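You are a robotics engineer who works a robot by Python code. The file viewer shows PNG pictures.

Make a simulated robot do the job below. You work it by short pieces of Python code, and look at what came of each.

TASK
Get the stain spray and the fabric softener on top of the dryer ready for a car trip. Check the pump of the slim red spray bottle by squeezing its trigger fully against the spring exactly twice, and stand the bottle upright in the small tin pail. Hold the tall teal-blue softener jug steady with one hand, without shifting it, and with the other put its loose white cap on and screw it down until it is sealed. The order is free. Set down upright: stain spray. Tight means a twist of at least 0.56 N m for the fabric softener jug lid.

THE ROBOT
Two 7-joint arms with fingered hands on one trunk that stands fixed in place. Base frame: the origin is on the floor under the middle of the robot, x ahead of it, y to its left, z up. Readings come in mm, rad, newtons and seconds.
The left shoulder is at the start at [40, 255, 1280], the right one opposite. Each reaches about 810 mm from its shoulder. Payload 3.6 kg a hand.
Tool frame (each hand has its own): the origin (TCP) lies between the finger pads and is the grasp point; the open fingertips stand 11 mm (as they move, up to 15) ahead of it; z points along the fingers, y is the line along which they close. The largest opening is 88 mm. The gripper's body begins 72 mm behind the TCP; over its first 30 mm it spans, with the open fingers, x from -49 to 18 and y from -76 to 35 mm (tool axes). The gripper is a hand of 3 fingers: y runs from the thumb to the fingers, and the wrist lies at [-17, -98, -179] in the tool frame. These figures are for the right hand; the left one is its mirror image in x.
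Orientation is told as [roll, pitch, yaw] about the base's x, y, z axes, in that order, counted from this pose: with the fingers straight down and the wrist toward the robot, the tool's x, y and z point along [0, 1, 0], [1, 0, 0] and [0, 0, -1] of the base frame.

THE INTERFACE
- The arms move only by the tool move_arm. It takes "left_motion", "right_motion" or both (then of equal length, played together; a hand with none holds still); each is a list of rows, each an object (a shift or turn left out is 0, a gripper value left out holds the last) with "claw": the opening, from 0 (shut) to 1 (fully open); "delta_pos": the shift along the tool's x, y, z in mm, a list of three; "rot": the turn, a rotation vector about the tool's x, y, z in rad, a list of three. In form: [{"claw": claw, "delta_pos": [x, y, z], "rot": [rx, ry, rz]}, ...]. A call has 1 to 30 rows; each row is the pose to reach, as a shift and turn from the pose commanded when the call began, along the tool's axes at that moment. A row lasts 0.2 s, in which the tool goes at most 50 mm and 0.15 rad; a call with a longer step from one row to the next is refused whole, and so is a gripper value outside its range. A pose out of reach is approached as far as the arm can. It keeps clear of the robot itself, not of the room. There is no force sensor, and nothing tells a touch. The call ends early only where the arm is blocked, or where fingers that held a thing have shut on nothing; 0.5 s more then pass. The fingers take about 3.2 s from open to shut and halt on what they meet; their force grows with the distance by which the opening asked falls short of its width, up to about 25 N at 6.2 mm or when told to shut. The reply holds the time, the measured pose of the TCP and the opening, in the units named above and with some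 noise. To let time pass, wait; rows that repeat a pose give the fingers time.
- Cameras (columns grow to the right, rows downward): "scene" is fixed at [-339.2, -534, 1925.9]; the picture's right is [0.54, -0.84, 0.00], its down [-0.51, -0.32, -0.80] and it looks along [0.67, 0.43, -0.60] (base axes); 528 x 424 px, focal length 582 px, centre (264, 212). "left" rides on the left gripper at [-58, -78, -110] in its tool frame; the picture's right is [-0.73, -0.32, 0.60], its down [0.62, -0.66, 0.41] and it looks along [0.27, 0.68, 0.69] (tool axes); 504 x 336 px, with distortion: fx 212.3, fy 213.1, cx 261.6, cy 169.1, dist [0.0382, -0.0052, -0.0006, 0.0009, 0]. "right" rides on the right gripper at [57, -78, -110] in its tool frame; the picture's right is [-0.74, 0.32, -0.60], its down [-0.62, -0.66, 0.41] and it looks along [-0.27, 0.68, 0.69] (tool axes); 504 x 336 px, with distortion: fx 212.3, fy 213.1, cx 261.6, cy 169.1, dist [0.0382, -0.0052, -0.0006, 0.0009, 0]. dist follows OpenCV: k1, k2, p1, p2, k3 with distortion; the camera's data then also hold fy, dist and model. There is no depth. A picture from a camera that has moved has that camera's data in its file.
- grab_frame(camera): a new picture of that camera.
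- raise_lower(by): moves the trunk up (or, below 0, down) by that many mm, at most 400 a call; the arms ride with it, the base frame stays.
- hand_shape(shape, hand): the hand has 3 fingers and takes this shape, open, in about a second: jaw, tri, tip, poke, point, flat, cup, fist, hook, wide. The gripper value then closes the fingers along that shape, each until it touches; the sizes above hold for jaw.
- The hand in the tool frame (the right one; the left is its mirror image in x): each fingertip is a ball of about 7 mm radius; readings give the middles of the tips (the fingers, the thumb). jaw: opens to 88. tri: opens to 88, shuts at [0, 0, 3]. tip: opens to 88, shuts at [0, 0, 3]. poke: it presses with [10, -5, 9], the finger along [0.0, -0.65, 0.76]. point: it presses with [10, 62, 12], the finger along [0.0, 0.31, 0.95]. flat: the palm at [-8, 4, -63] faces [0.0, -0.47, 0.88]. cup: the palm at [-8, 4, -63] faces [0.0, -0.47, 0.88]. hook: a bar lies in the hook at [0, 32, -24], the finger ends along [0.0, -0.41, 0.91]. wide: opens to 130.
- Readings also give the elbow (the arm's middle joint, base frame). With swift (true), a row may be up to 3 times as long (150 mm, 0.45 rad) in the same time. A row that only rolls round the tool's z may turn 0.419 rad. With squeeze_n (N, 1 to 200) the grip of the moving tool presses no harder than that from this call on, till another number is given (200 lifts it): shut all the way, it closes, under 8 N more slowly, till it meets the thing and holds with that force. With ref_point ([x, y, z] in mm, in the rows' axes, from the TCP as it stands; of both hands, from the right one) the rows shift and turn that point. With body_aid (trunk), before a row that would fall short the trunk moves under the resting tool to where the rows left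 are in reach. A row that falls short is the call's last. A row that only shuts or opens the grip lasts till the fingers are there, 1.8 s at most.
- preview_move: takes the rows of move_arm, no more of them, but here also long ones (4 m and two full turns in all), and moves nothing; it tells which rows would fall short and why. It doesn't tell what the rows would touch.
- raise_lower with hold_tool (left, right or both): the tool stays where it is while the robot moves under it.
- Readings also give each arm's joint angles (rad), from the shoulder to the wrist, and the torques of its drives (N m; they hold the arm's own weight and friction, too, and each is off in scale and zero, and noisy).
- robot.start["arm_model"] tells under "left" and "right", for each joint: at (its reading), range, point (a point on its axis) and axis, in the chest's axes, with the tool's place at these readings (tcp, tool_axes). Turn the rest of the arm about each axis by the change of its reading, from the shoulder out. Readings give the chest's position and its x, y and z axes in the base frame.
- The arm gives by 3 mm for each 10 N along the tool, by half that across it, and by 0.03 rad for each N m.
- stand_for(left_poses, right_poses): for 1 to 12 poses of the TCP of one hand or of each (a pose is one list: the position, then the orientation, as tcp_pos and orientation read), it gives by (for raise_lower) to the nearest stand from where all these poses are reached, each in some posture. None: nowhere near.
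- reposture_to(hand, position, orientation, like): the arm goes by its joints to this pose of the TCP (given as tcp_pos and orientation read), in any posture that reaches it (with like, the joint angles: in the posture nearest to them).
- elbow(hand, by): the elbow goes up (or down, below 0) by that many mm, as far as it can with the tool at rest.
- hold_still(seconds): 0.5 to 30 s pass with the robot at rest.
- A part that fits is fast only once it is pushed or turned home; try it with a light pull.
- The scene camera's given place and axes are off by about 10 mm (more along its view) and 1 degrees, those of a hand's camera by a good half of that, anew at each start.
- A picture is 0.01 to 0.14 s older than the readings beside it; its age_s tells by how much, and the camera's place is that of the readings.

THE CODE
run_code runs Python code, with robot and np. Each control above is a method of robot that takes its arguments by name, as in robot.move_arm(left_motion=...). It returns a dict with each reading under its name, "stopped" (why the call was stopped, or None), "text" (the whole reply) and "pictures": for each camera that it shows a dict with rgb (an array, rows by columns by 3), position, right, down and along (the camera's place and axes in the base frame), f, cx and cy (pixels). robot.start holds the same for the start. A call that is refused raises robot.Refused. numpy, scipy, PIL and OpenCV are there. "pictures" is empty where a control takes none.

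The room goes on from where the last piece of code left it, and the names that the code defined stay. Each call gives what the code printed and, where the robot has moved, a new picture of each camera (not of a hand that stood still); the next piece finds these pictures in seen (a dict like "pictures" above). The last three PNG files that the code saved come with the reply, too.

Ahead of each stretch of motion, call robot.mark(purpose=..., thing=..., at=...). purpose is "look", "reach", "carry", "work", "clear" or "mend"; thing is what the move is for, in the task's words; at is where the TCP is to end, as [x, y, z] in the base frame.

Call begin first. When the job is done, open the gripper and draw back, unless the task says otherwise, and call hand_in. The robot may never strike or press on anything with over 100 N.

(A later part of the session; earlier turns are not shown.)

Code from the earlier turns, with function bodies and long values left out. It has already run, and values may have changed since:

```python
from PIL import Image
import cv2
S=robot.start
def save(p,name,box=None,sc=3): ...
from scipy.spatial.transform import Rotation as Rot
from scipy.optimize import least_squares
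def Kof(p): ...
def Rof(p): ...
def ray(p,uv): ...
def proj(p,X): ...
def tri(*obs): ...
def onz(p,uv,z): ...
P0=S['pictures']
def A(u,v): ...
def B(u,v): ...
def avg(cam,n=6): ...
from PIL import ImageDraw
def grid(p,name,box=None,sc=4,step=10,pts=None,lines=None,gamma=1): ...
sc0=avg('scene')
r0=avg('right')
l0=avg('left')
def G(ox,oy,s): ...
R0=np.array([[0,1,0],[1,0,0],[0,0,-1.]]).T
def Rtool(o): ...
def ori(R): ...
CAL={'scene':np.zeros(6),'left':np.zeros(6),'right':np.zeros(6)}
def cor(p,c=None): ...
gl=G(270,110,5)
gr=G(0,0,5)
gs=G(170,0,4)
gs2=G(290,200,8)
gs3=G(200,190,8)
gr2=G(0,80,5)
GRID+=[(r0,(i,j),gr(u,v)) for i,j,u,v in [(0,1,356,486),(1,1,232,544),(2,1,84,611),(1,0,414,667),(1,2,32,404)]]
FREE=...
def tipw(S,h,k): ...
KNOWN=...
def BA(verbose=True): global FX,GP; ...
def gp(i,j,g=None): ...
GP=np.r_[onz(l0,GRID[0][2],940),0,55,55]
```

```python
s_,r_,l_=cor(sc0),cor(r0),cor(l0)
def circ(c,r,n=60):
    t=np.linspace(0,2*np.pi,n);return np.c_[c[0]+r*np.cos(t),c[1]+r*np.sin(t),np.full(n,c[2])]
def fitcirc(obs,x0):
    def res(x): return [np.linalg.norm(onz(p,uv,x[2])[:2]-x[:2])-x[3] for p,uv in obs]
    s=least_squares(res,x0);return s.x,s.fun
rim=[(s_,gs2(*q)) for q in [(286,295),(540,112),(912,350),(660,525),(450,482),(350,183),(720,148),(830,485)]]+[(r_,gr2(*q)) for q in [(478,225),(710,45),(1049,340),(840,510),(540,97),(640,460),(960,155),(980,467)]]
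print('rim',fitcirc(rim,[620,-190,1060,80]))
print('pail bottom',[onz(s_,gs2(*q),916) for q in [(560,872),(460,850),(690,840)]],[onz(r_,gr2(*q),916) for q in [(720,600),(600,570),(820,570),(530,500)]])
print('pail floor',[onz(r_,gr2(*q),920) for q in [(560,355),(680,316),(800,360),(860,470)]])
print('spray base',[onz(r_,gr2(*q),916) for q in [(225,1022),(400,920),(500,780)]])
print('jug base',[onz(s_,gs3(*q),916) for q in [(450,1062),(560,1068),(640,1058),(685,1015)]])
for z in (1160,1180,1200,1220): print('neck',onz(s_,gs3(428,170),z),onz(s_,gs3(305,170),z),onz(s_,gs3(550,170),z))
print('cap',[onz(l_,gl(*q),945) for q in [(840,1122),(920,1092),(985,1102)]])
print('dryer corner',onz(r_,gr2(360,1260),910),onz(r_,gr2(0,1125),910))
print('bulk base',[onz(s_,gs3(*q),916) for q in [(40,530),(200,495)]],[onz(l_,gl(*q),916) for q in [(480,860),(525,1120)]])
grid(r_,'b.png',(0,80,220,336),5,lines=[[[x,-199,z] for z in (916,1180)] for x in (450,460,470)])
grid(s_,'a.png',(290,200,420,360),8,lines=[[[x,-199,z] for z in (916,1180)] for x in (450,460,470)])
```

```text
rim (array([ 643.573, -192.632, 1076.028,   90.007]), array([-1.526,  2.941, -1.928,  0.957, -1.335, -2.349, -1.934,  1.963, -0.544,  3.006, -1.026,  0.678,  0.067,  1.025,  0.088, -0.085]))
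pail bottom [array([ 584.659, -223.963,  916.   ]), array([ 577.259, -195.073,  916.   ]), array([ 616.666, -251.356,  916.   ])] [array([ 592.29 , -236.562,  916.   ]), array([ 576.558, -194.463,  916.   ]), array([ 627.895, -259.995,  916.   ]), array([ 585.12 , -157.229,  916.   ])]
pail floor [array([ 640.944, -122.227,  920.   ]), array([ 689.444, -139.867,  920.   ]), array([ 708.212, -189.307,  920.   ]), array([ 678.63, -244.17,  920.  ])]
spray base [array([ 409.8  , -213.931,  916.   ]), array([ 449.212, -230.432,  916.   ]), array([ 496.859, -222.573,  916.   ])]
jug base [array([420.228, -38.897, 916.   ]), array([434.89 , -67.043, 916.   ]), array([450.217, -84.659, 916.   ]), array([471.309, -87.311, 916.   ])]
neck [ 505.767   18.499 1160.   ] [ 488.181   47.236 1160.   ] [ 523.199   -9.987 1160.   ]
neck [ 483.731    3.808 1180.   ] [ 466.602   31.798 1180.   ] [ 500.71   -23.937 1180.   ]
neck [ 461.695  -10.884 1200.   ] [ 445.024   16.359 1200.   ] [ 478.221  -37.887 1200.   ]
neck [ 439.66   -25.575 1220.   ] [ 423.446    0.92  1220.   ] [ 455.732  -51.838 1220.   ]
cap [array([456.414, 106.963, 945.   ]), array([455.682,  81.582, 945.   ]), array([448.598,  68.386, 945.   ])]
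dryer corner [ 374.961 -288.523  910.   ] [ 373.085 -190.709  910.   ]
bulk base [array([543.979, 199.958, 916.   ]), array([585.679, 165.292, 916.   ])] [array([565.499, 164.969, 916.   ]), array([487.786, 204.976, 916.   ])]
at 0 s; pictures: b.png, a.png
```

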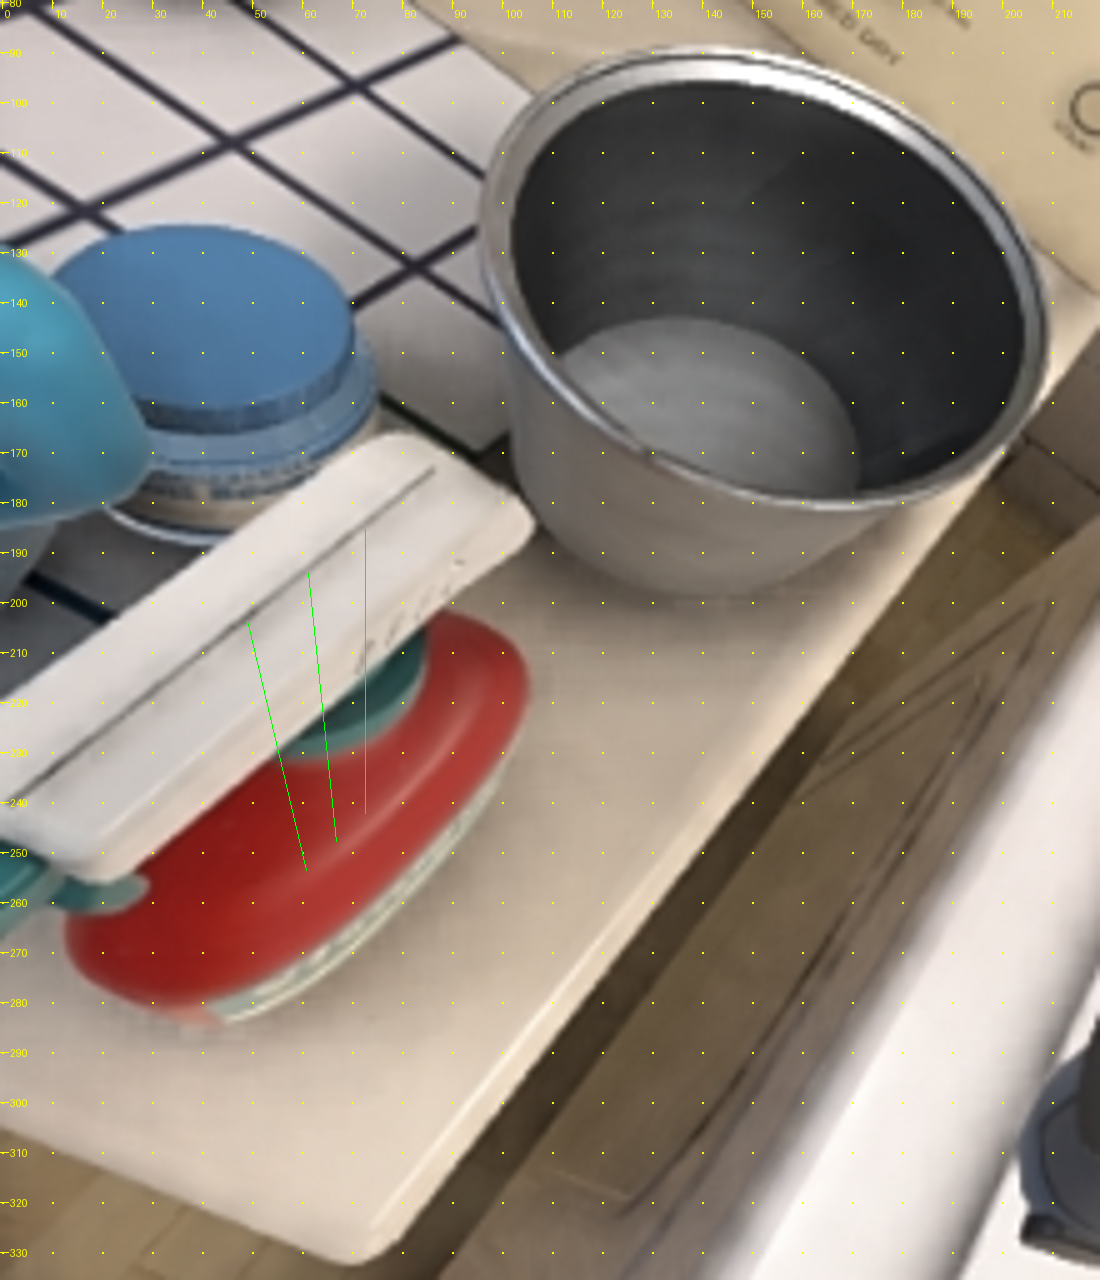

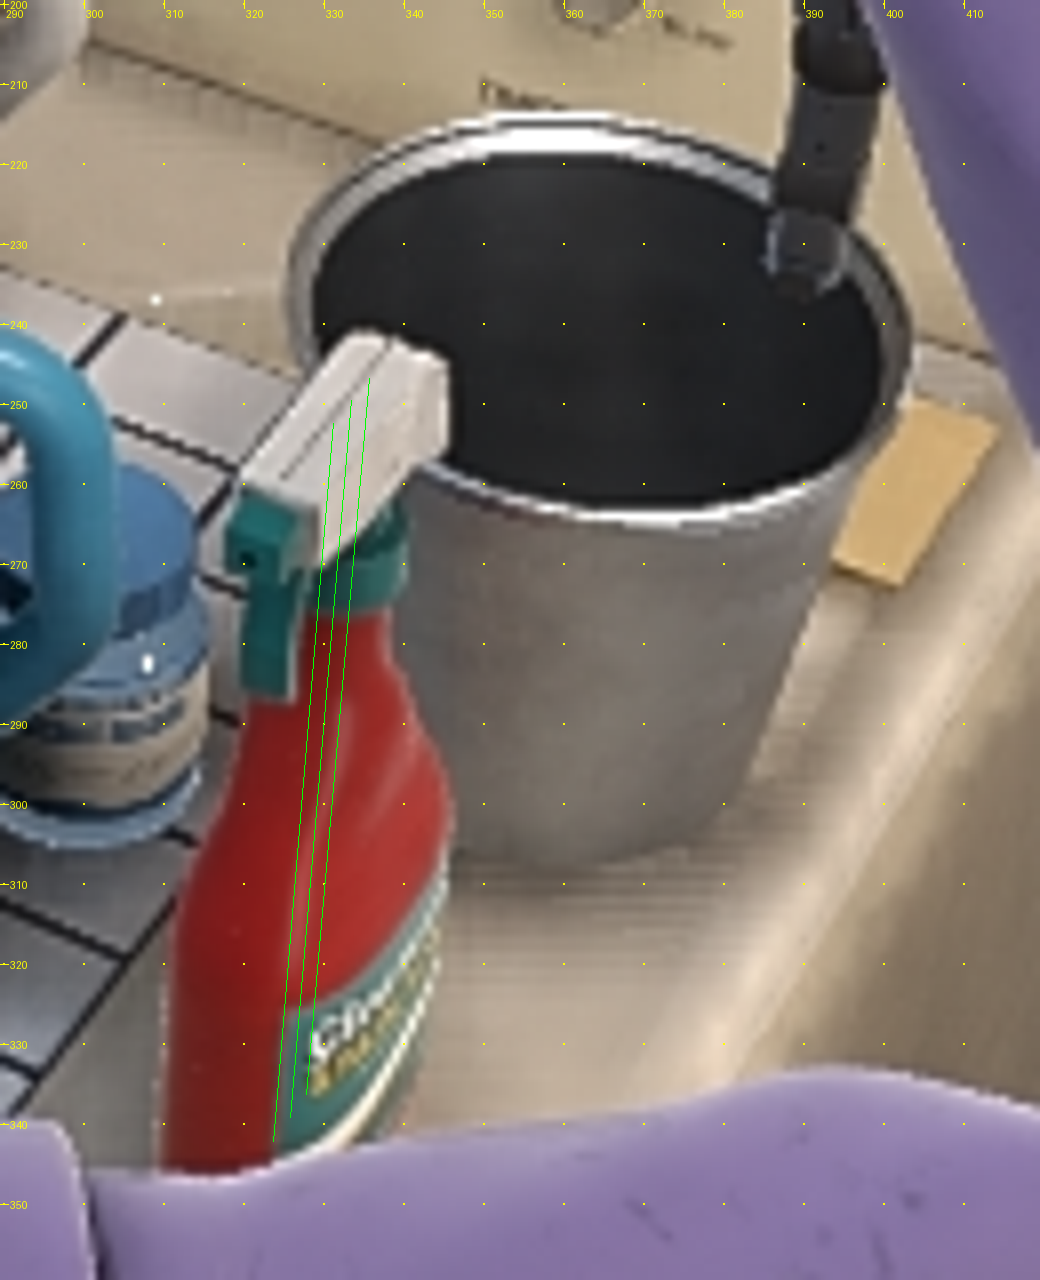

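```python
from scipy.spatial.transform import Slerp
from scipy.interpolate import CubicSpline, PchipInterpolator
CMD={h:(np.array(S[h+'_tcp_pos'],float),Rtool([0,0,0])) for h in ('left','right')}
LAST=S
def path(h,wps,vmax=35,wmax=.11,n=None,start=None):
    p0,Ra=start or CMD[h]
    Ps=[p0]+[np.array(w[0],float) for w in wps]
    Rs=[Ra]+[(w[1] if np.ndim(w[1])==2 else Rtool(w[1])) for w in wps]
    d=[max(np.linalg.norm(Ps[i+1]-Ps[i])/vmax,Rot.from_matrix(Rs[i].T@Rs[i+1]).magnitude()/wmax,1e-3) for i in range(len(wps))]
    T=np.r_[0,np.cumsum(d)]
    n=n or max(1,int(np.ceil(T[-1]*1.15)))
    u=np.arange(1,n+1)/n;u=.6*u+.4*(3*u**2-2*u**3);t=np.clip(u*T[-1],0,T[-1])
    f=PchipInterpolator(T,np.array(Ps));sl=Slerp(T,Rot.from_matrix(Rs))
    return [(f(x),sl(x).as_matrix()) for x in t]
def rows(h,poses,claw=None):
    p0,Ra=CMD[h];out=[]
    for i,(p,R) in enumerate(poses):
        r={'delta_pos':[float(v) for v in Ra.T@(np.array(p)-p0)],'rot':[float(v) for v in Rot.from_matrix(Ra.T@R).as_rotvec()]}
        c=claw if (claw is None or np.isscalar(claw)) else claw[i]
        if c is not None: r['claw']=float(c)
        out.append(r)
    return out
def rep(o,hs=('left','right')):
    print('t',o['clock'],'stopped',o['stopped'],'chest',o['chest position'])
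    for h in hs: print(h,o[h+'_tcp_pos'],o[h+'_orientation'],'w',o[h+'_width'],'tips',o[h+'_fingertips'],'\n  q',o[h+'_joint angles'],'tau',o[h+'_joint torques'],'elbow',o[h+'_elbow'])
def go(left=None,right=None,lc=None,rc=None,**kw):
    global LAST
    a={}
    if left is not None:a['left_motion']=rows('left',left,lc)
    if right is not None:a['right_motion']=rows('right',right,rc)
    o=robot.move_arm(**a,**kw);LAST=o
    for h,ps in (('left',left),('right',right)):
        if ps is not None: CMD[h]=(np.array(ps[-1][0],float),ps[-1][1])
    rep(o,[h for h,ps in (('left',left),('right',right)) if ps is not None])
    if o['stopped']: print(o['text'])
    return o
def pv(left=None,right=None):
    a={}
    if left is not None:a['left_motion']=rows('left',left)
    if right is not None:a['right_motion']=rows('right',right)
    o=robot.preview_move(**a);print(o['text']);return o
def FK(h,q,chest=None,cax=None):
    m=S['arm_model'][h];R=np.eye(3);t=np.zeros(3);pts=[];axs=[]
    for i in range(7):
        a=np.array(m['axis'][i]);p=np.array(m['point'][i]);pts.append(R@p+t);axs.append(R@a)
        Ri=Rot.from_rotvec(a/np.linalg.norm(a)*(q[i]-m['at'][i])).as_matrix()
        t=R@(p-Ri@p)+t;R=R@Ri
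    C=np.array(LAST['chest axes'] if cax is None else cax).T;c=np.array(LAST['chest position'] if chest is None else chest)
    return C@(R@np.array(m['tcp'])+t)+c,C@R@np.array(m['tool_axes']).T,np.array(pts)@C.T+c,np.array(axs)@C.T
def IK(h,p,R,q0,chest=None,w=.3):
    rg=np.array(S['arm_model'][h]['range']);q0=np.clip(q0,rg[:,0]+1e-3,rg[:,1]-1e-3)
    def res(q):
        a,b,_,_=FK(h,q,chest);return np.r_[a-p,200*Rot.from_matrix(R.T@b).as_rotvec(),w*(q-q0)]
    s=least_squares(res,q0,bounds=(rg[:,0],rg[:,1]));return s.x,np.linalg.norm(s.fun[:6])
print(FK('right',S['right_joint angles'])[:3])
for roll in (1.57,1.35):
    Rg=Rtool([roll,0,.045])
    ps=path('right',[([455,-310,1200],[roll*.7,0,.03]),([455,-275,1135],Rg)])
    print(len(ps))
    pv(right=ps+[([450,-205,1130],Rg),([450,-205,1320],Rg),([640,-195,1320],Rg),([640,-195,1130],Rg)])
```

```text
(array([ 472.926, -315.27 , 1302.869]), array([[ 0.001,  1.   ,  0.002],
       [ 1.   , -0.001, -0.   ],
       [-0.   ,  0.002, -1.   ]]), array([[  39.721, -186.401, 1280.394],
       [  39.726, -254.501, 1280.446],
       [  94.284, -330.382, 1275.851],
       [ 239.486, -495.948, 1285.074],
       [ 297.553, -456.182, 1351.379],
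       [ 374.675, -331.959, 1481.586],
       [ 407.898, -331.941, 1437.774]]))
17
every row is in reach
right fingertips at the last pose, as now bent (base frame): [[690.0, -188.0, 1141.0], [690.0, -188.0, 1121.0], [588.0, -195.0, 1131.0]]
15
every row is in reach
right fingertips at the last pose, as now bent (base frame): [[689.0, -186.0, 1140.0], [690.0, -191.0, 1120.0], [588.0, -195.0, 1131.0]]
at 0 s; pictures: scene
```

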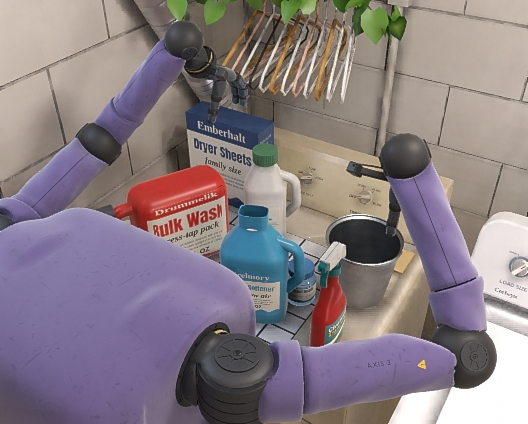

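```python
Rg=Rtool([np.pi/2,0,.045])
robot.mark(purpose='reach',thing='slim red spray bottle',at=[454,-265,1135])
ps=path('right',[([460,-305,1195],[1.1,0,.03]),([454,-265,1135],Rg)])
o=go(right=ps)
def shot(cam,n=6):
    p=avg(cam,n);p['cam']=cam;return p
r1=shot('right');s1=shot('scene');S1=o
grid(r1,'a.png',None,3,20)
grid(s1,'b.png',(280,200,480,400),6)
```

```text
t 4.6 stopped None chest [23.7, -1.0, 1279.2]
right [453.4, -262.7, 1136.9] [1.565, 0.0, 0.043] w 87.8 tips [[10.0, 51.2, 3.3], [-10.6, 51.2, 2.8], [0.2, -51.2, 1.2]] 
  q [0.105, 0.962, -0.105, 1.868, -0.773, 0.674, -2.923] tau [3.11, 6.76, 6.46, 1.38, 0.49, -0.04, -0.07] elbow [77.9, -508.2, 1102.6]
at 5 s; pictures: scene, right, a.png, b.png
```

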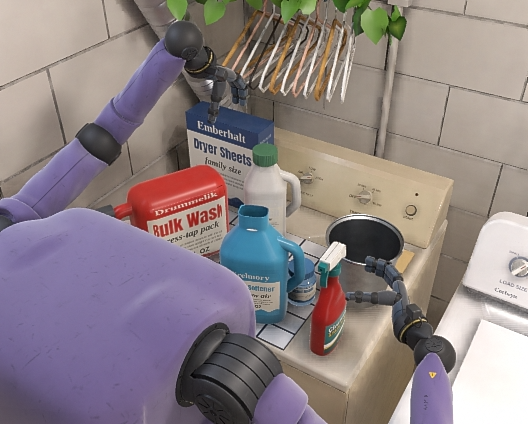

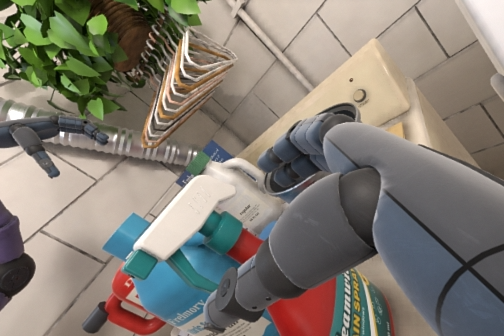

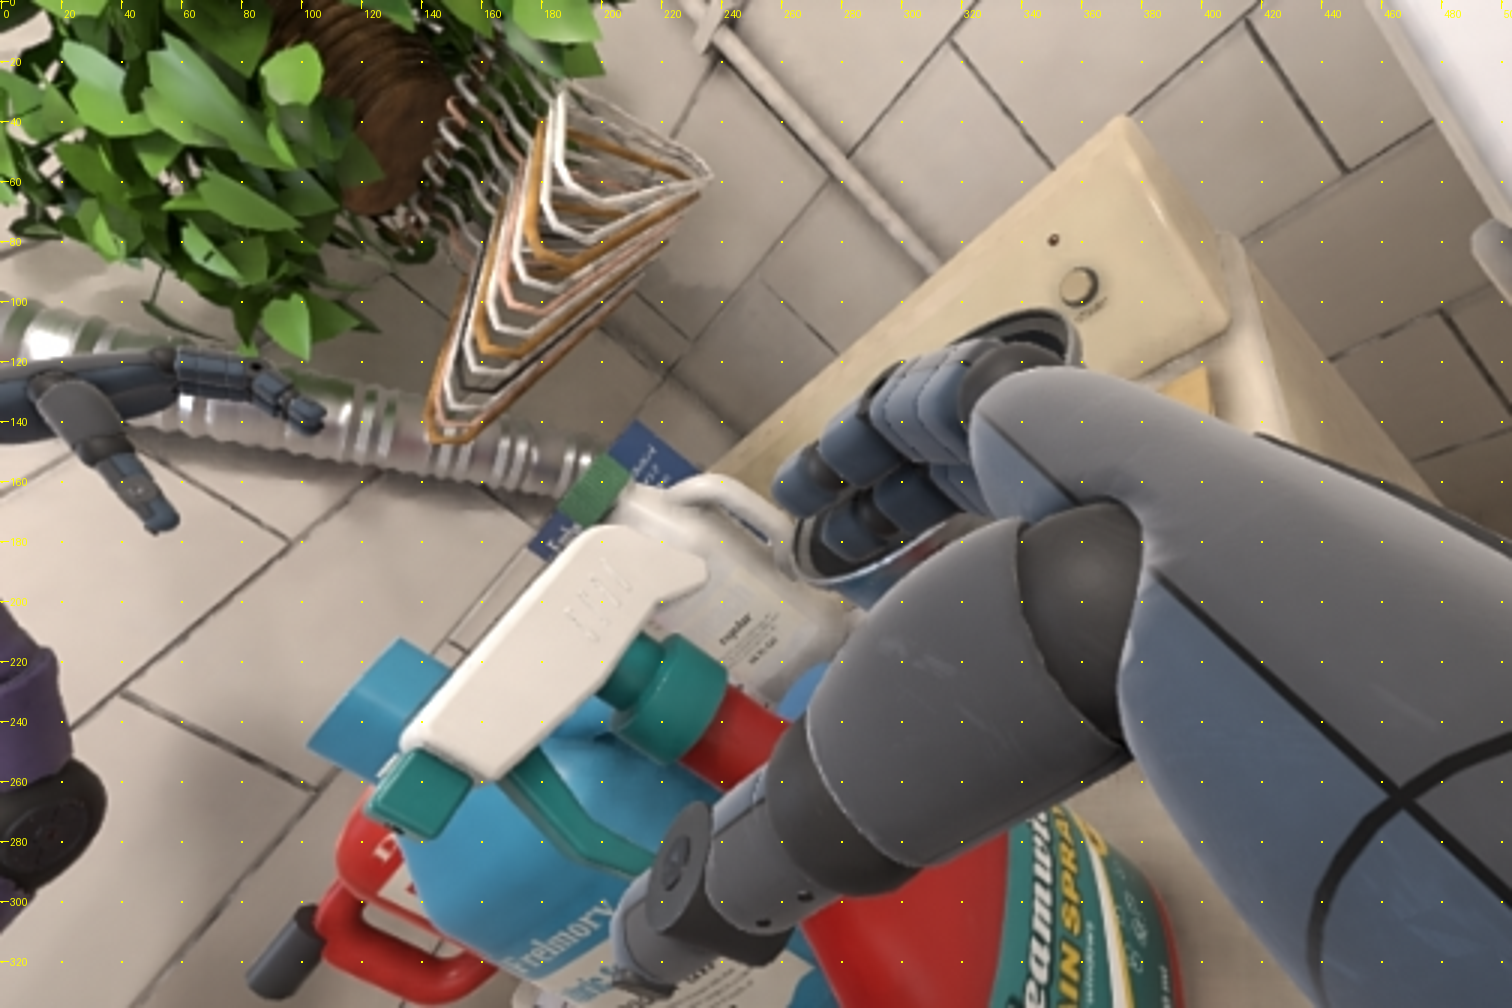

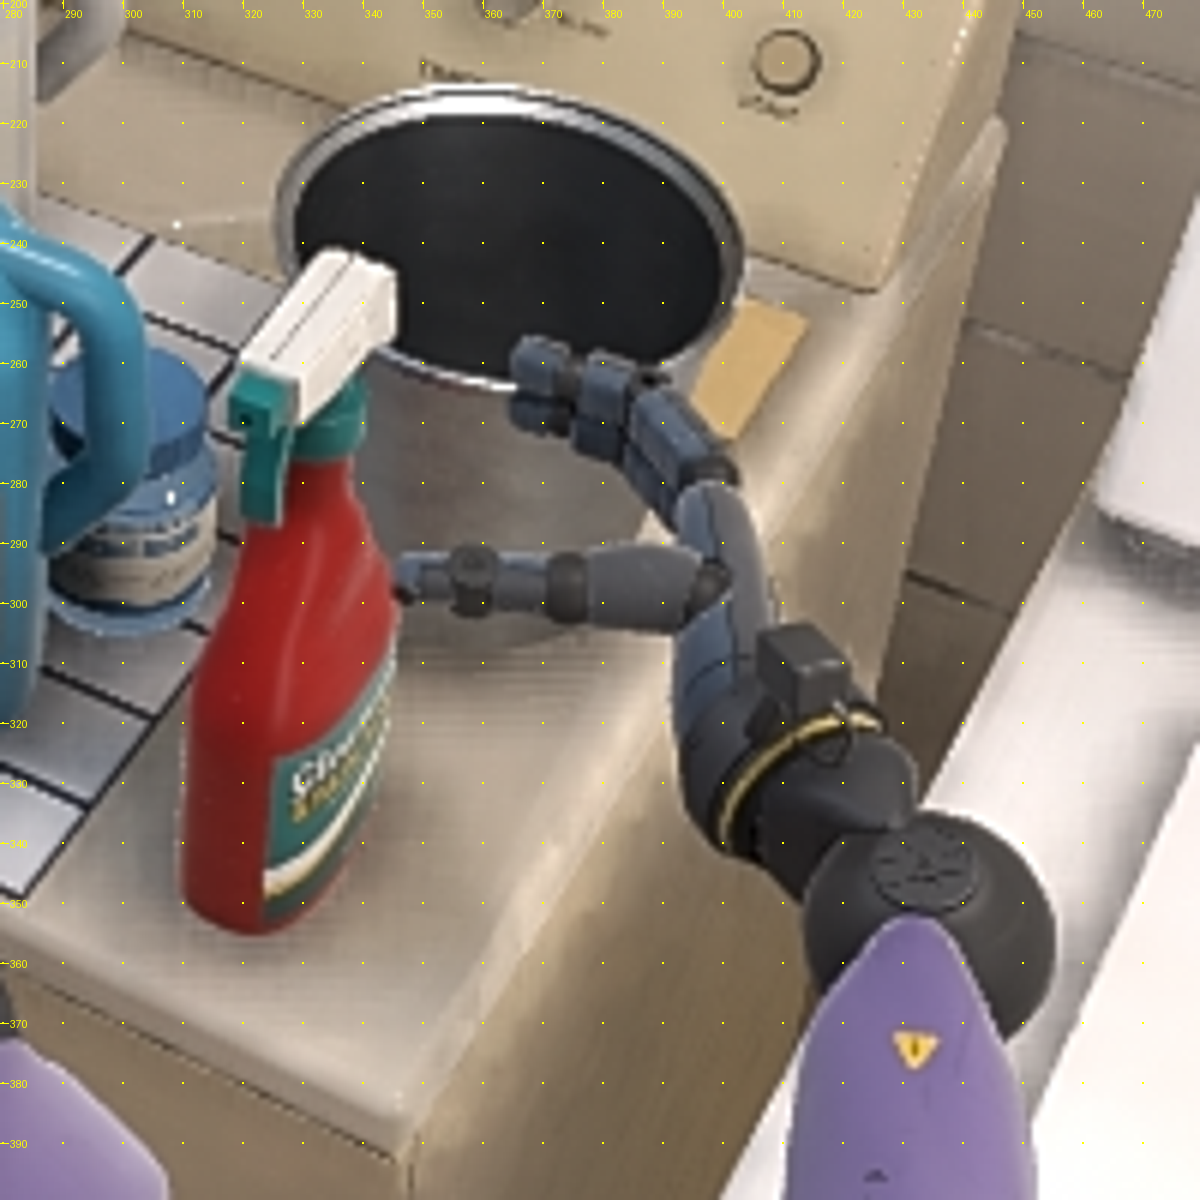

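```python
g3=G(0,0,3);gs4=G(280,200,6)
FREE['dot'].append((r1,g3(1053,240)))
FREE['start']=[(r1,g3(1077,286)),(s1,gs4(785,61)),(r0,gr(1097,509)),(l0,B(1202,203))]
FREE['corner'].append((r1,g3(1122,114)))
KNOWN+=[(s1,tipw(S1,'right',2),gs4(412,574),1.5),(s1,tipw(S1,'right',0),gs4(531,360),1.5),(s1,tipw(S1,'right',1),gs4(529,409),1.5),
 (r1,tipw(S1,'left',2),g3(160,517),1.5),(r1,(tipw(S1,'left',0)),g3(313,412),1.5)]
BA()
def ortho(p,name,O,e1,e2,r1_,r2_,sc=6,step=10,pts=None,gamma=1):
    a=np.arange(r1_[0],r1_[1],1/sc);b=np.arange(r2_[1],r2_[0],-1/sc)
    AA,BB=np.meshgrid(a,b);X=np.array(O)+AA[...,None]*np.array(e1)+BB[...,None]*np.array(e2)
    c=(X-p['position'])@Rof(p);x=c[...,0]/c[...,2];y=c[...,1]/c[...,2]
    k1,k2,p1,p2,k3=p.get('dist',np.zeros(5));rr=x*x+y*y;k=1+k1*rr+k2*rr*rr
    u=(x*k+2*p1*x*y+p2*(rr+2*x*x))*p['f']+p['cx'];v=(y*k+p1*(rr+2*y*y)+2*p2*x*y)*p.get('fy',p['f'])+p['cy']
    u[(c[...,2]<0)|(rr>4)]=-10
    src=(255*(np.clip(p['rgb'],0,255)/255.)**gamma).astype(np.uint8)
    im=Image.fromarray(cv2.remap(src,u.astype(np.float32),v.astype(np.float32),cv2.INTER_CUBIC));d=ImageDraw.Draw(im)
    f=lambda a,b:((a-r1_[0])*sc,(r2_[1]-b)*sc)
    for a in range(-(-r1_[0]//step)*step,r1_[1],step):
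        d.text((f(a,0)[0]+1,2),str(a),fill=(255,255,0))
        for b in range(-(-r2_[0]//step)*step,r2_[1],step):
            x,y=f(a,b);d.rectangle([x-.5,y-.5,x+.5,y+.5],fill=(255,255,0))
    for b in range(-(-r2_[0]//step)*step,r2_[1],step): d.text((2,f(0,b)[1]-5),str(b),fill=(255,255,0))
    if name: im.save(name)
    return im
e1=FX['sb']-FX['sf'];e1[2]=0;e1/=np.linalg.norm(e1);print(e1)
O=FX['sf']-e1*FX['sf'][0]/e1[0];O[2]=0
ortho(cor(r1),'a.png',O,e1,[0,0,1],(380,520),(1060,1200),7)
grid(cor(r1),'b.png',(100,140,310,336),5,pts=[tipw(S1,'right',k) for k in range(3)]+[FX['sb'],FX['sf']])
grid(cor(s1),'c.png',(300,230,400,360),9,pts=[tipw(S1,'right',k) for k in range(3)]+[FX['sb'],FX['sf']])
```

```text
{'scene': array([  8.444,   0.065, -11.428,  -0.008,   0.005,   0.013]), 'left': array([ 0.34 , -1.543, -1.098,  0.008,  0.004, -0.005]), 'right': array([ 3.278, -1.676,  2.035, -0.002,  0.002,  0.01 ])} [690.98  -63.33  913.901  -0.01   51.777  71.616] [2.897 1.739 3.979 0.004 0.451 0.604]
('right', 'known', array([-1.282, -0.177]))
edge1 [741.626   8.385 913.647] [3.747 2.325 4.335]
dot [ 945.879 -215.176 1023.184] [4.894 1.571 2.681]
kt [901.187 -83.423 992.974] [5.137 1.803 3.865]
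kh [899.95   94.203 996.17 ] [5.568 3.193 4.298]
green [ 699.172  109.361 1187.108] [4.8   2.979 4.528]
sb [ 483.035 -199.613 1181.069] [3.044 1.801 4.111]
sf [ 417.845 -202.198 1186.533] [1.901 1.647 3.055]
corner [1023.701 -286.08  1047.484] [5.497 1.574 2.526]
hang1 [ 803.655   24.535 1297.106] [5.473 2.176 2.852]
hang2 [ 798.432   80.976 1297.164] [6.802 2.84  3.607]
hang3 [ 793.04   138.994 1291.671] [9.379 4.439 5.171]
start [ 912.855 -216.015  991.206] [4.515 1.547 2.832]
[0.999 0.04  0.   ]
at 5 s; pictures: a.png, b.png, c.png
```

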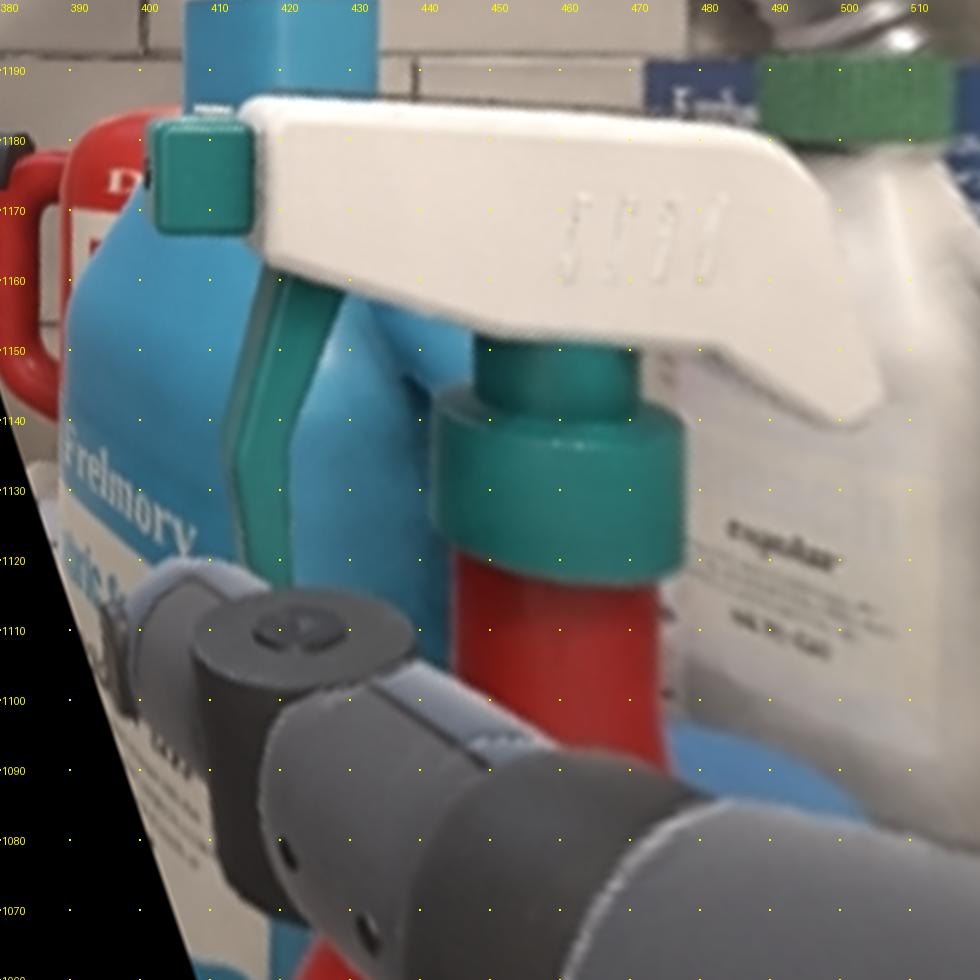

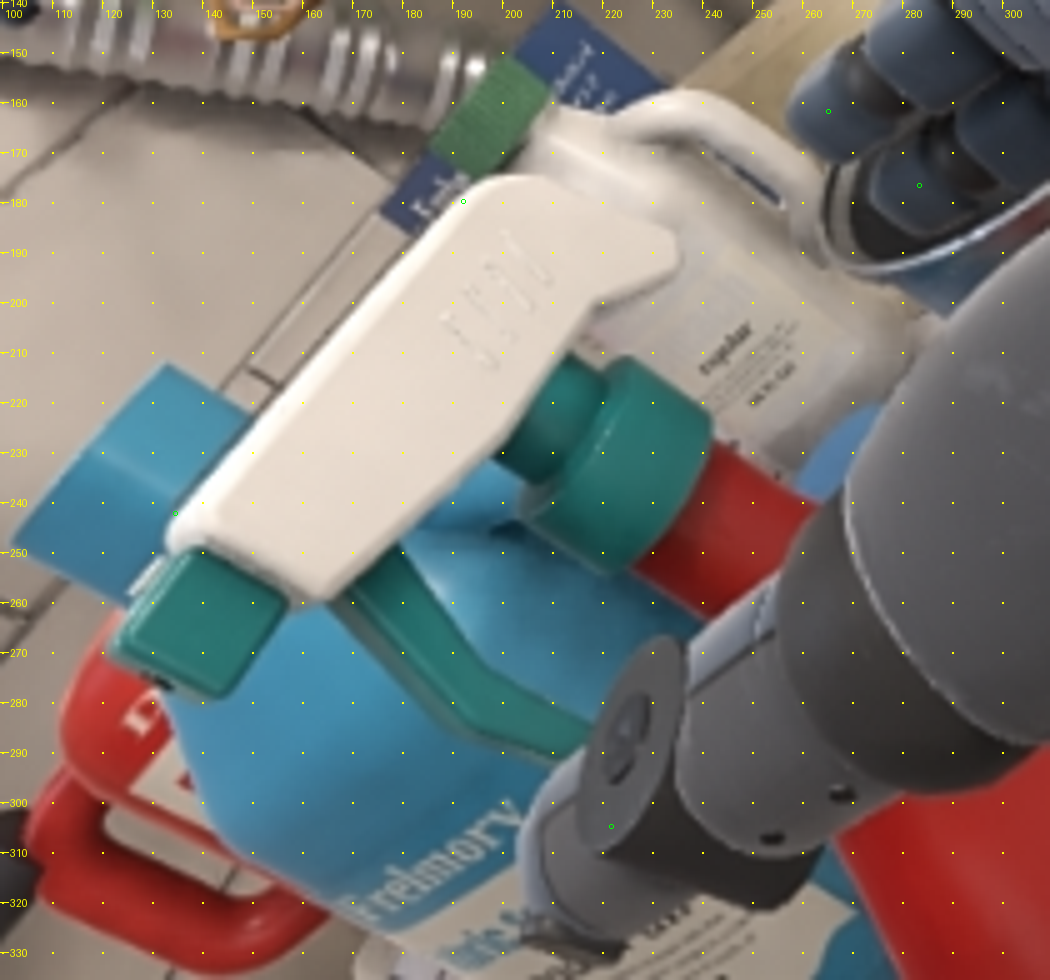

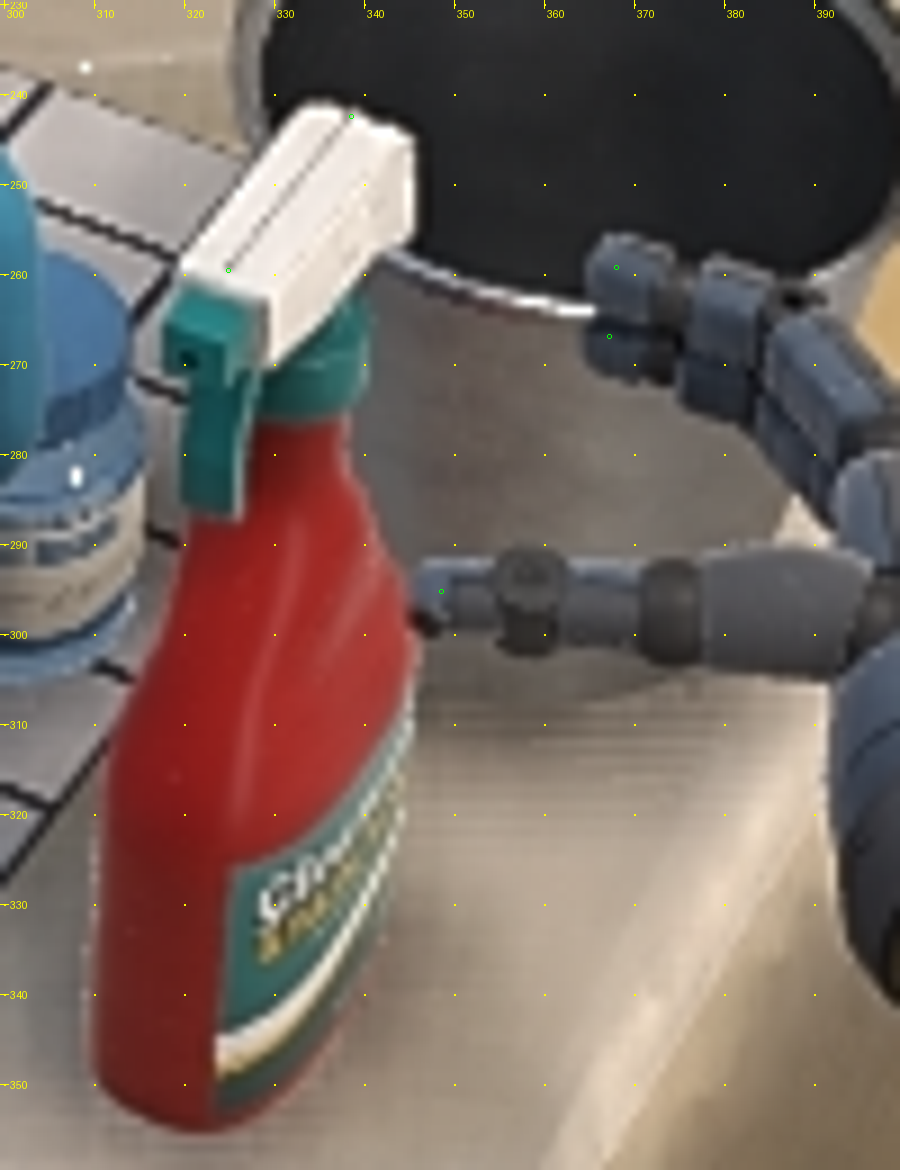

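```python
def shot(cam,n=6):
    os_=[robot.grab_frame(camera=cam) for i in range(n)];ps=[o['pictures'][cam] for o in os_]
    p=dict(ps[-1]);p['rgb']=np.mean([q['rgb'].astype(float) for q in ps],0);p['cam']=cam
    for k in ('position','right','down','along'): p[k]=np.mean([q[k] for q in ps],0)
    p['S']={k:np.mean([o[k] for o in os_],0) for k in os_[0] if any(k.endswith(s) for s in ('tcp_pos','orientation','fingertips','width','angles','torques','chest position'))}
    p['all']=os_
    return p
r1b=shot('right')
print(r1b['S']);print([o.get('right_tcp_pos') for o in r1b['all']]);print([o['pictures']['right']['position'] for o in r1b['all']],r1['position'])
print(S1['pictures']['right']['position'])
```

```text
{}
[None, None, None, None, None, None]
[array([ 382.2, -377.1, 1195.6]), array([ 382.2, -377.1, 1195.6]), array([ 382.2, -377.1, 1195.6]), array([ 382.2, -377.1, 1195.6]), array([ 382.2, -377.1, 1195.6]), array([ 382.2, -377.1, 1195.6])] [ 382.2 -377.1 1195.6]
Traceback (most recent call last):
  File "code9", line 11, in <module>
    print(S1['pictures']['right']['position'])
          ~~~~~~~~~~~~~~^^^^^^^^^
KeyError: 'right'
at 5 s; pictures: none, as the robot has not moved
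```

```python
print(r1b['all'][0].keys(),r1b['all'][0]['text'])
for nm,SS,p,h in (('r0',S,r0,'right'),('r1',S1,r1,'right'),('l0',S,l0,'left')):
    R=Rtool(SS[h+'_orientation']);print(nm,R.T@(p['position']-SS[h+'_tcp_pos']),'\n',(R.T@Rof(p)).T)
print(seen['right']['position'] if 'right' in seen else None)
print(Rg.T@(r1['position']-CMD['right'][0]),(Rg.T@Rof(r1)).T)
o=robot.preview_move(right_motion=[{'claw':.7}]);print(o)
```

```text
dict_keys(['stopped', 'text', 'taken', 'pictures']) taken
r0 [  56.9    -77.509 -108.823] 
 [[-0.736  0.32  -0.598]
 [-0.624 -0.664  0.412]
 [-0.265  0.676  0.688]]
r1 [  58.054  -76.052 -111.572] 
 [[-0.736  0.315 -0.599]
 [-0.622 -0.665  0.413]
 [-0.268  0.677  0.686]]
l0 [ -57.51   -79.3   -110.043] 
 [[-0.735 -0.319  0.599]
 [ 0.623 -0.667  0.41 ]
 [ 0.269  0.674  0.688]]
[ 382.2 -377.1 1195.6]
[  60.6    -76.77  -108.757] [[-0.732  0.314 -0.604]
 [-0.624 -0.665  0.411]
 [-0.272  0.678  0.683]]
{'stopped': None, 'text': 'every row is in reach\nright fingertips at the last pose, as now bent (base frame): [[504.0, -258.0, 1146.0], [504.0, -258.0, 1126.0], [402.0, -265.0, 1136.0]]', 'every row is in reach': '', 'right fingertips at the last pose, as now bent (base frame)': [[504.0, -258.0, 1146.0], [504.0, -258.0, 1126.0], [402.0, -265.0, 1136.0]], 'pictures': {}}
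at 5 s; pictures: scene
```

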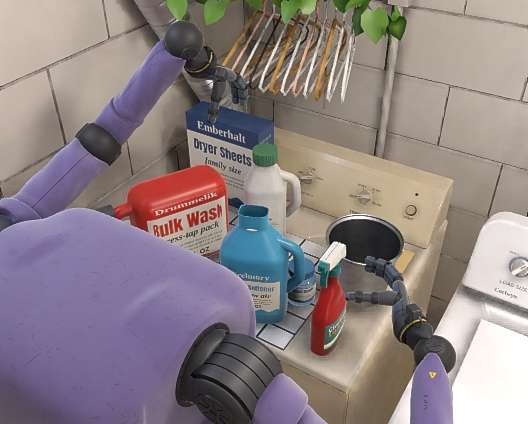

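```python
OFF={'right':np.array([57.4,-78,-110]),'left':np.array([-57.6,-78,-110])}
def orth(R): U,_,Vt=np.linalg.svd(R);return U@Vt
RC={'right':orth(np.array([[-.7355,.319,-.598],[-.623,-.666,.411],[-.267,.675,.688]]).T),'left':orth(np.array([[-.7355,-.319,.598],[.623,-.666,.411],[.267,.675,.688]]).T)}
def tool(p):
    R=orth(Rof(p))@RC[p['cam']].T;return p['position']-R@OFF[p['cam']],R
for p in (r0,r1,l0): t,R=tool(p);print(t,ori(R))
def tipc(p,SS,k):
    t,R=tool(p);return t+R@np.array(SS[p['cam']+'_fingertips'][k])
def ball(p,X,r=7):
    v=X-p['position'];v/=np.linalg.norm(v);a=np.cross(v,[0,.3,1]);a/=np.linalg.norm(a);b=np.cross(v,a)
    t=np.linspace(0,2*np.pi,30);return X+r*(np.outer(np.cos(t),a)+np.outer(np.sin(t),b))
KNOWN=[(sc0,tipc(l0,S,2),gs(168,477),1.2),(sc0,tipc(l0,S,0),gs(291,410),1.2),(sc0,tipc(l0,S,1),gs(261,402),1.2),(sc0,tipc(r0,S,2),gs(882,928),1.2),
(s1,tipc(r1,S1,2),gs4(412,574),1.2),(s1,tipc(r1,S1,0),gs4(531,360),1.2),(s1,tipc(r1,S1,1),gs4(529,409),1.2),
 (r1,tipc(l0,S,2),g3(160,517),1.2),(r1,tipc(l0,S,0),g3(313,412),1.2)]
g5=G(100,140,5);gs5=G(300,230,9)
FREE['nozzle']=[(r1,g5(158,681)),(s1,gs5(188,359))]
BA()
q=cor(r0);grid(q,'a.png',(190,140,320,336),6,lines=[ball(q,tipc(r0,S,k)) for k in range(3)],gamma=.6)
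q=cor(l0);grid(q,'b.png',(190,140,320,336),6,lines=[ball(q,tipc(l0,S,k)) for k in range(3)],gamma=.6)
```

```text
[ 477.783 -317.147 1299.127] [0.001 0.    0.002]
[ 455.688 -264.444 1137.403] [1.565 0.002 0.04 ]
[ 558.877  118.833 1357.382] [0.001 0.001 0.001]
{'scene': array([ 10.63 ,  -1.068, -14.095,  -0.009,   0.003,   0.01 ]), 'left': array([ 0.224, -1.19 , -1.715,  0.007,  0.004, -0.006]), 'right': array([ 3.968, -1.335,  2.107, -0.002,  0.001,  0.009])} [690.626 -63.326 913.867  -0.009  51.809  71.668] [2.638 1.648 3.851 0.004 0.43  0.576]
('scene', 'known', array([ 1.098, -0.624]))
('scene', 'known', array([ 0.464, -1.132]))
('right', 'known', array([-1.684, -0.033]))
edge1 [741.278   8.468 913.453] [3.526 2.242 4.245]
dot [ 945.876 -215.007 1023.266] [4.668 1.534 2.604]
kt [901.033 -83.196 993.016] [4.938 1.749 3.82 ]
kh [899.593  94.638 996.017] [5.357 3.113 4.24 ]
green [ 698.747  109.688 1187.039] [4.715 2.917 4.502]
sb [ 482.624 -200.352 1181.981] [2.567 1.458 3.622]
sf [ 417.652 -202.95  1187.219] [1.491 1.279 2.562]
corner [1023.961 -285.84  1047.697] [5.243 1.528 2.455]
hang1 [ 802.893   24.959 1297.592] [5.356 2.121 2.831]
hang2 [ 797.314   81.334 1297.753] [6.676 2.79  3.571]
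hang3 [ 791.392  139.138 1292.464] [9.216 4.387 5.111]
start [ 912.928 -215.894  991.372] [4.286 1.499 2.752]
nozzle [ 400.756 -203.117 1174.602] [1.626 1.761 1.437]
at 5 s; pictures: a.png, b.png
```

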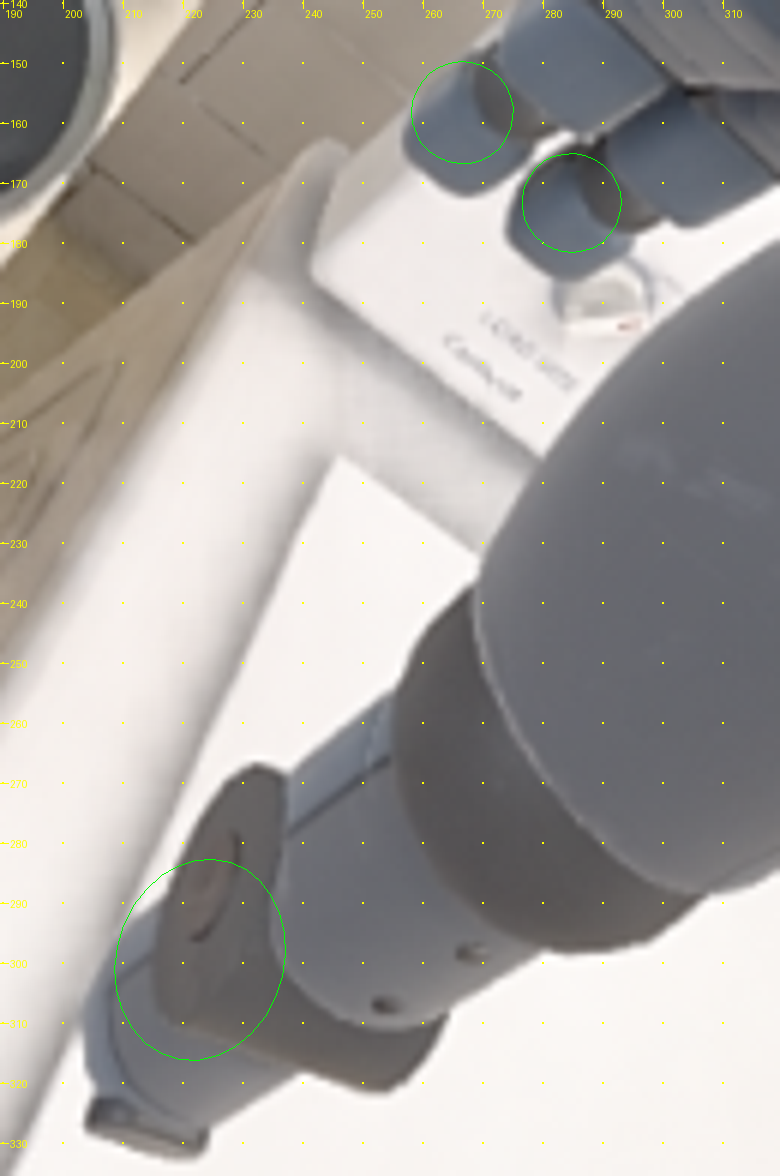

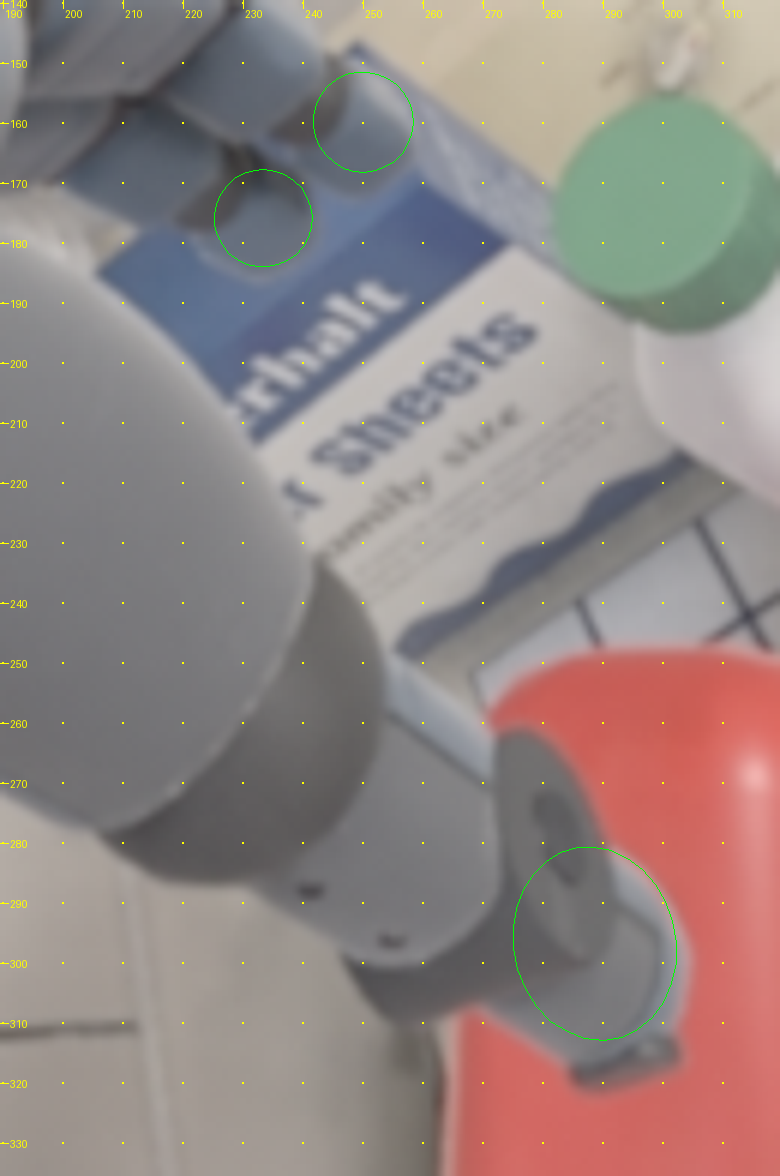

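```python
KNOWN+=[(r0,tipc(r0,S,k),uv,s) for k,(uv,s) in enumerate([((266.3,162.5),1.2),((283.5,177),1.2),((218.5,308.5),2)])]
KNOWN+=[(l0,tipc(l0,S,k),uv,s) for k,(uv,s) in enumerate([((249.5,162.5),1.2),((232.5,177.2),1.2),((289,298.5),2)])]
BA()
e1=FX['sb']-FX['sf'];e1[2]=0;e1/=np.linalg.norm(e1);print(e1)
O=FX['sf']-e1*FX['sf'][0]/e1[0];O[2]=0
ortho(cor(r1),'a.png',O,e1,[0,0,1],(380,520),(1060,1200),7)
e2=np.cross([0,0,1],e1)
ortho(cor(s1),'b.png',O+e1*417,-e2,[0,0,1],(-50,50),(1060,1200),7)
ortho(cor(r0),'c.png',[0,0,1135],[0,-1,0],[1,0,0],(140,260),(380,540),6)
```

```text
{'scene': array([ 11.49 ,  -1.345, -11.23 ,  -0.009,   0.003,   0.01 ]), 'left': array([ 0.473, -2.534, -1.349,  0.007,  0.005, -0.006]), 'right': array([ 5.708, -4.843,  3.56 , -0.005, -0.002,  0.007])} [690.331 -63.892 916.422  -0.009  51.571  71.354] [2.193 1.273 3.108 0.004 0.327 0.422]
('scene', 'known', array([-0.058,  1.07 ]))
('right', 'known', array([-0.309,  1.589]))
('right', 'known', array([-2.008,  0.54 ]))
('right', 'known', array([-1.091, -0.671]))
('right', 'known', array([ 0.996, -1.721]))
('left', 'known', array([ 0.05 , -1.048]))
edge1 [740.748   7.662 915.622] [3.112 1.848 3.85 ]
dot [ 943.925 -214.92  1025.464] [3.997 1.348 2.266]
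kt [899.422 -83.726 995.106] [4.334 1.509 3.507]
kh [898.546  93.445 997.431] [4.791 2.654 3.975]
green [ 698.465  108.451 1188.368] [3.745 1.792 3.995]
sb [ 486.422 -198.979 1179.746] [1.586 1.262 3.24 ]
sf [ 420.518 -201.801 1185.799] [0.845 1.056 2.415]
corner [1021.126 -285.162 1049.966] [4.6   1.357 2.152]
hang1 [ 801.419   24.015 1298.809] [4.237 1.263 2.46 ]
hang2 [ 795.419   79.943 1299.237] [5.458 1.646 3.123]
hang3 [ 788.681  137.002 1294.49 ] [7.776 2.995 4.501]
start [ 911.329 -215.881  993.682] [3.695 1.311 2.395]
nozzle [ 403.909 -202.365 1174.724] [0.779 1.729 0.776]
[0.999 0.043 0.   ]
at 5 s; pictures: a.png, b.png, c.png
```

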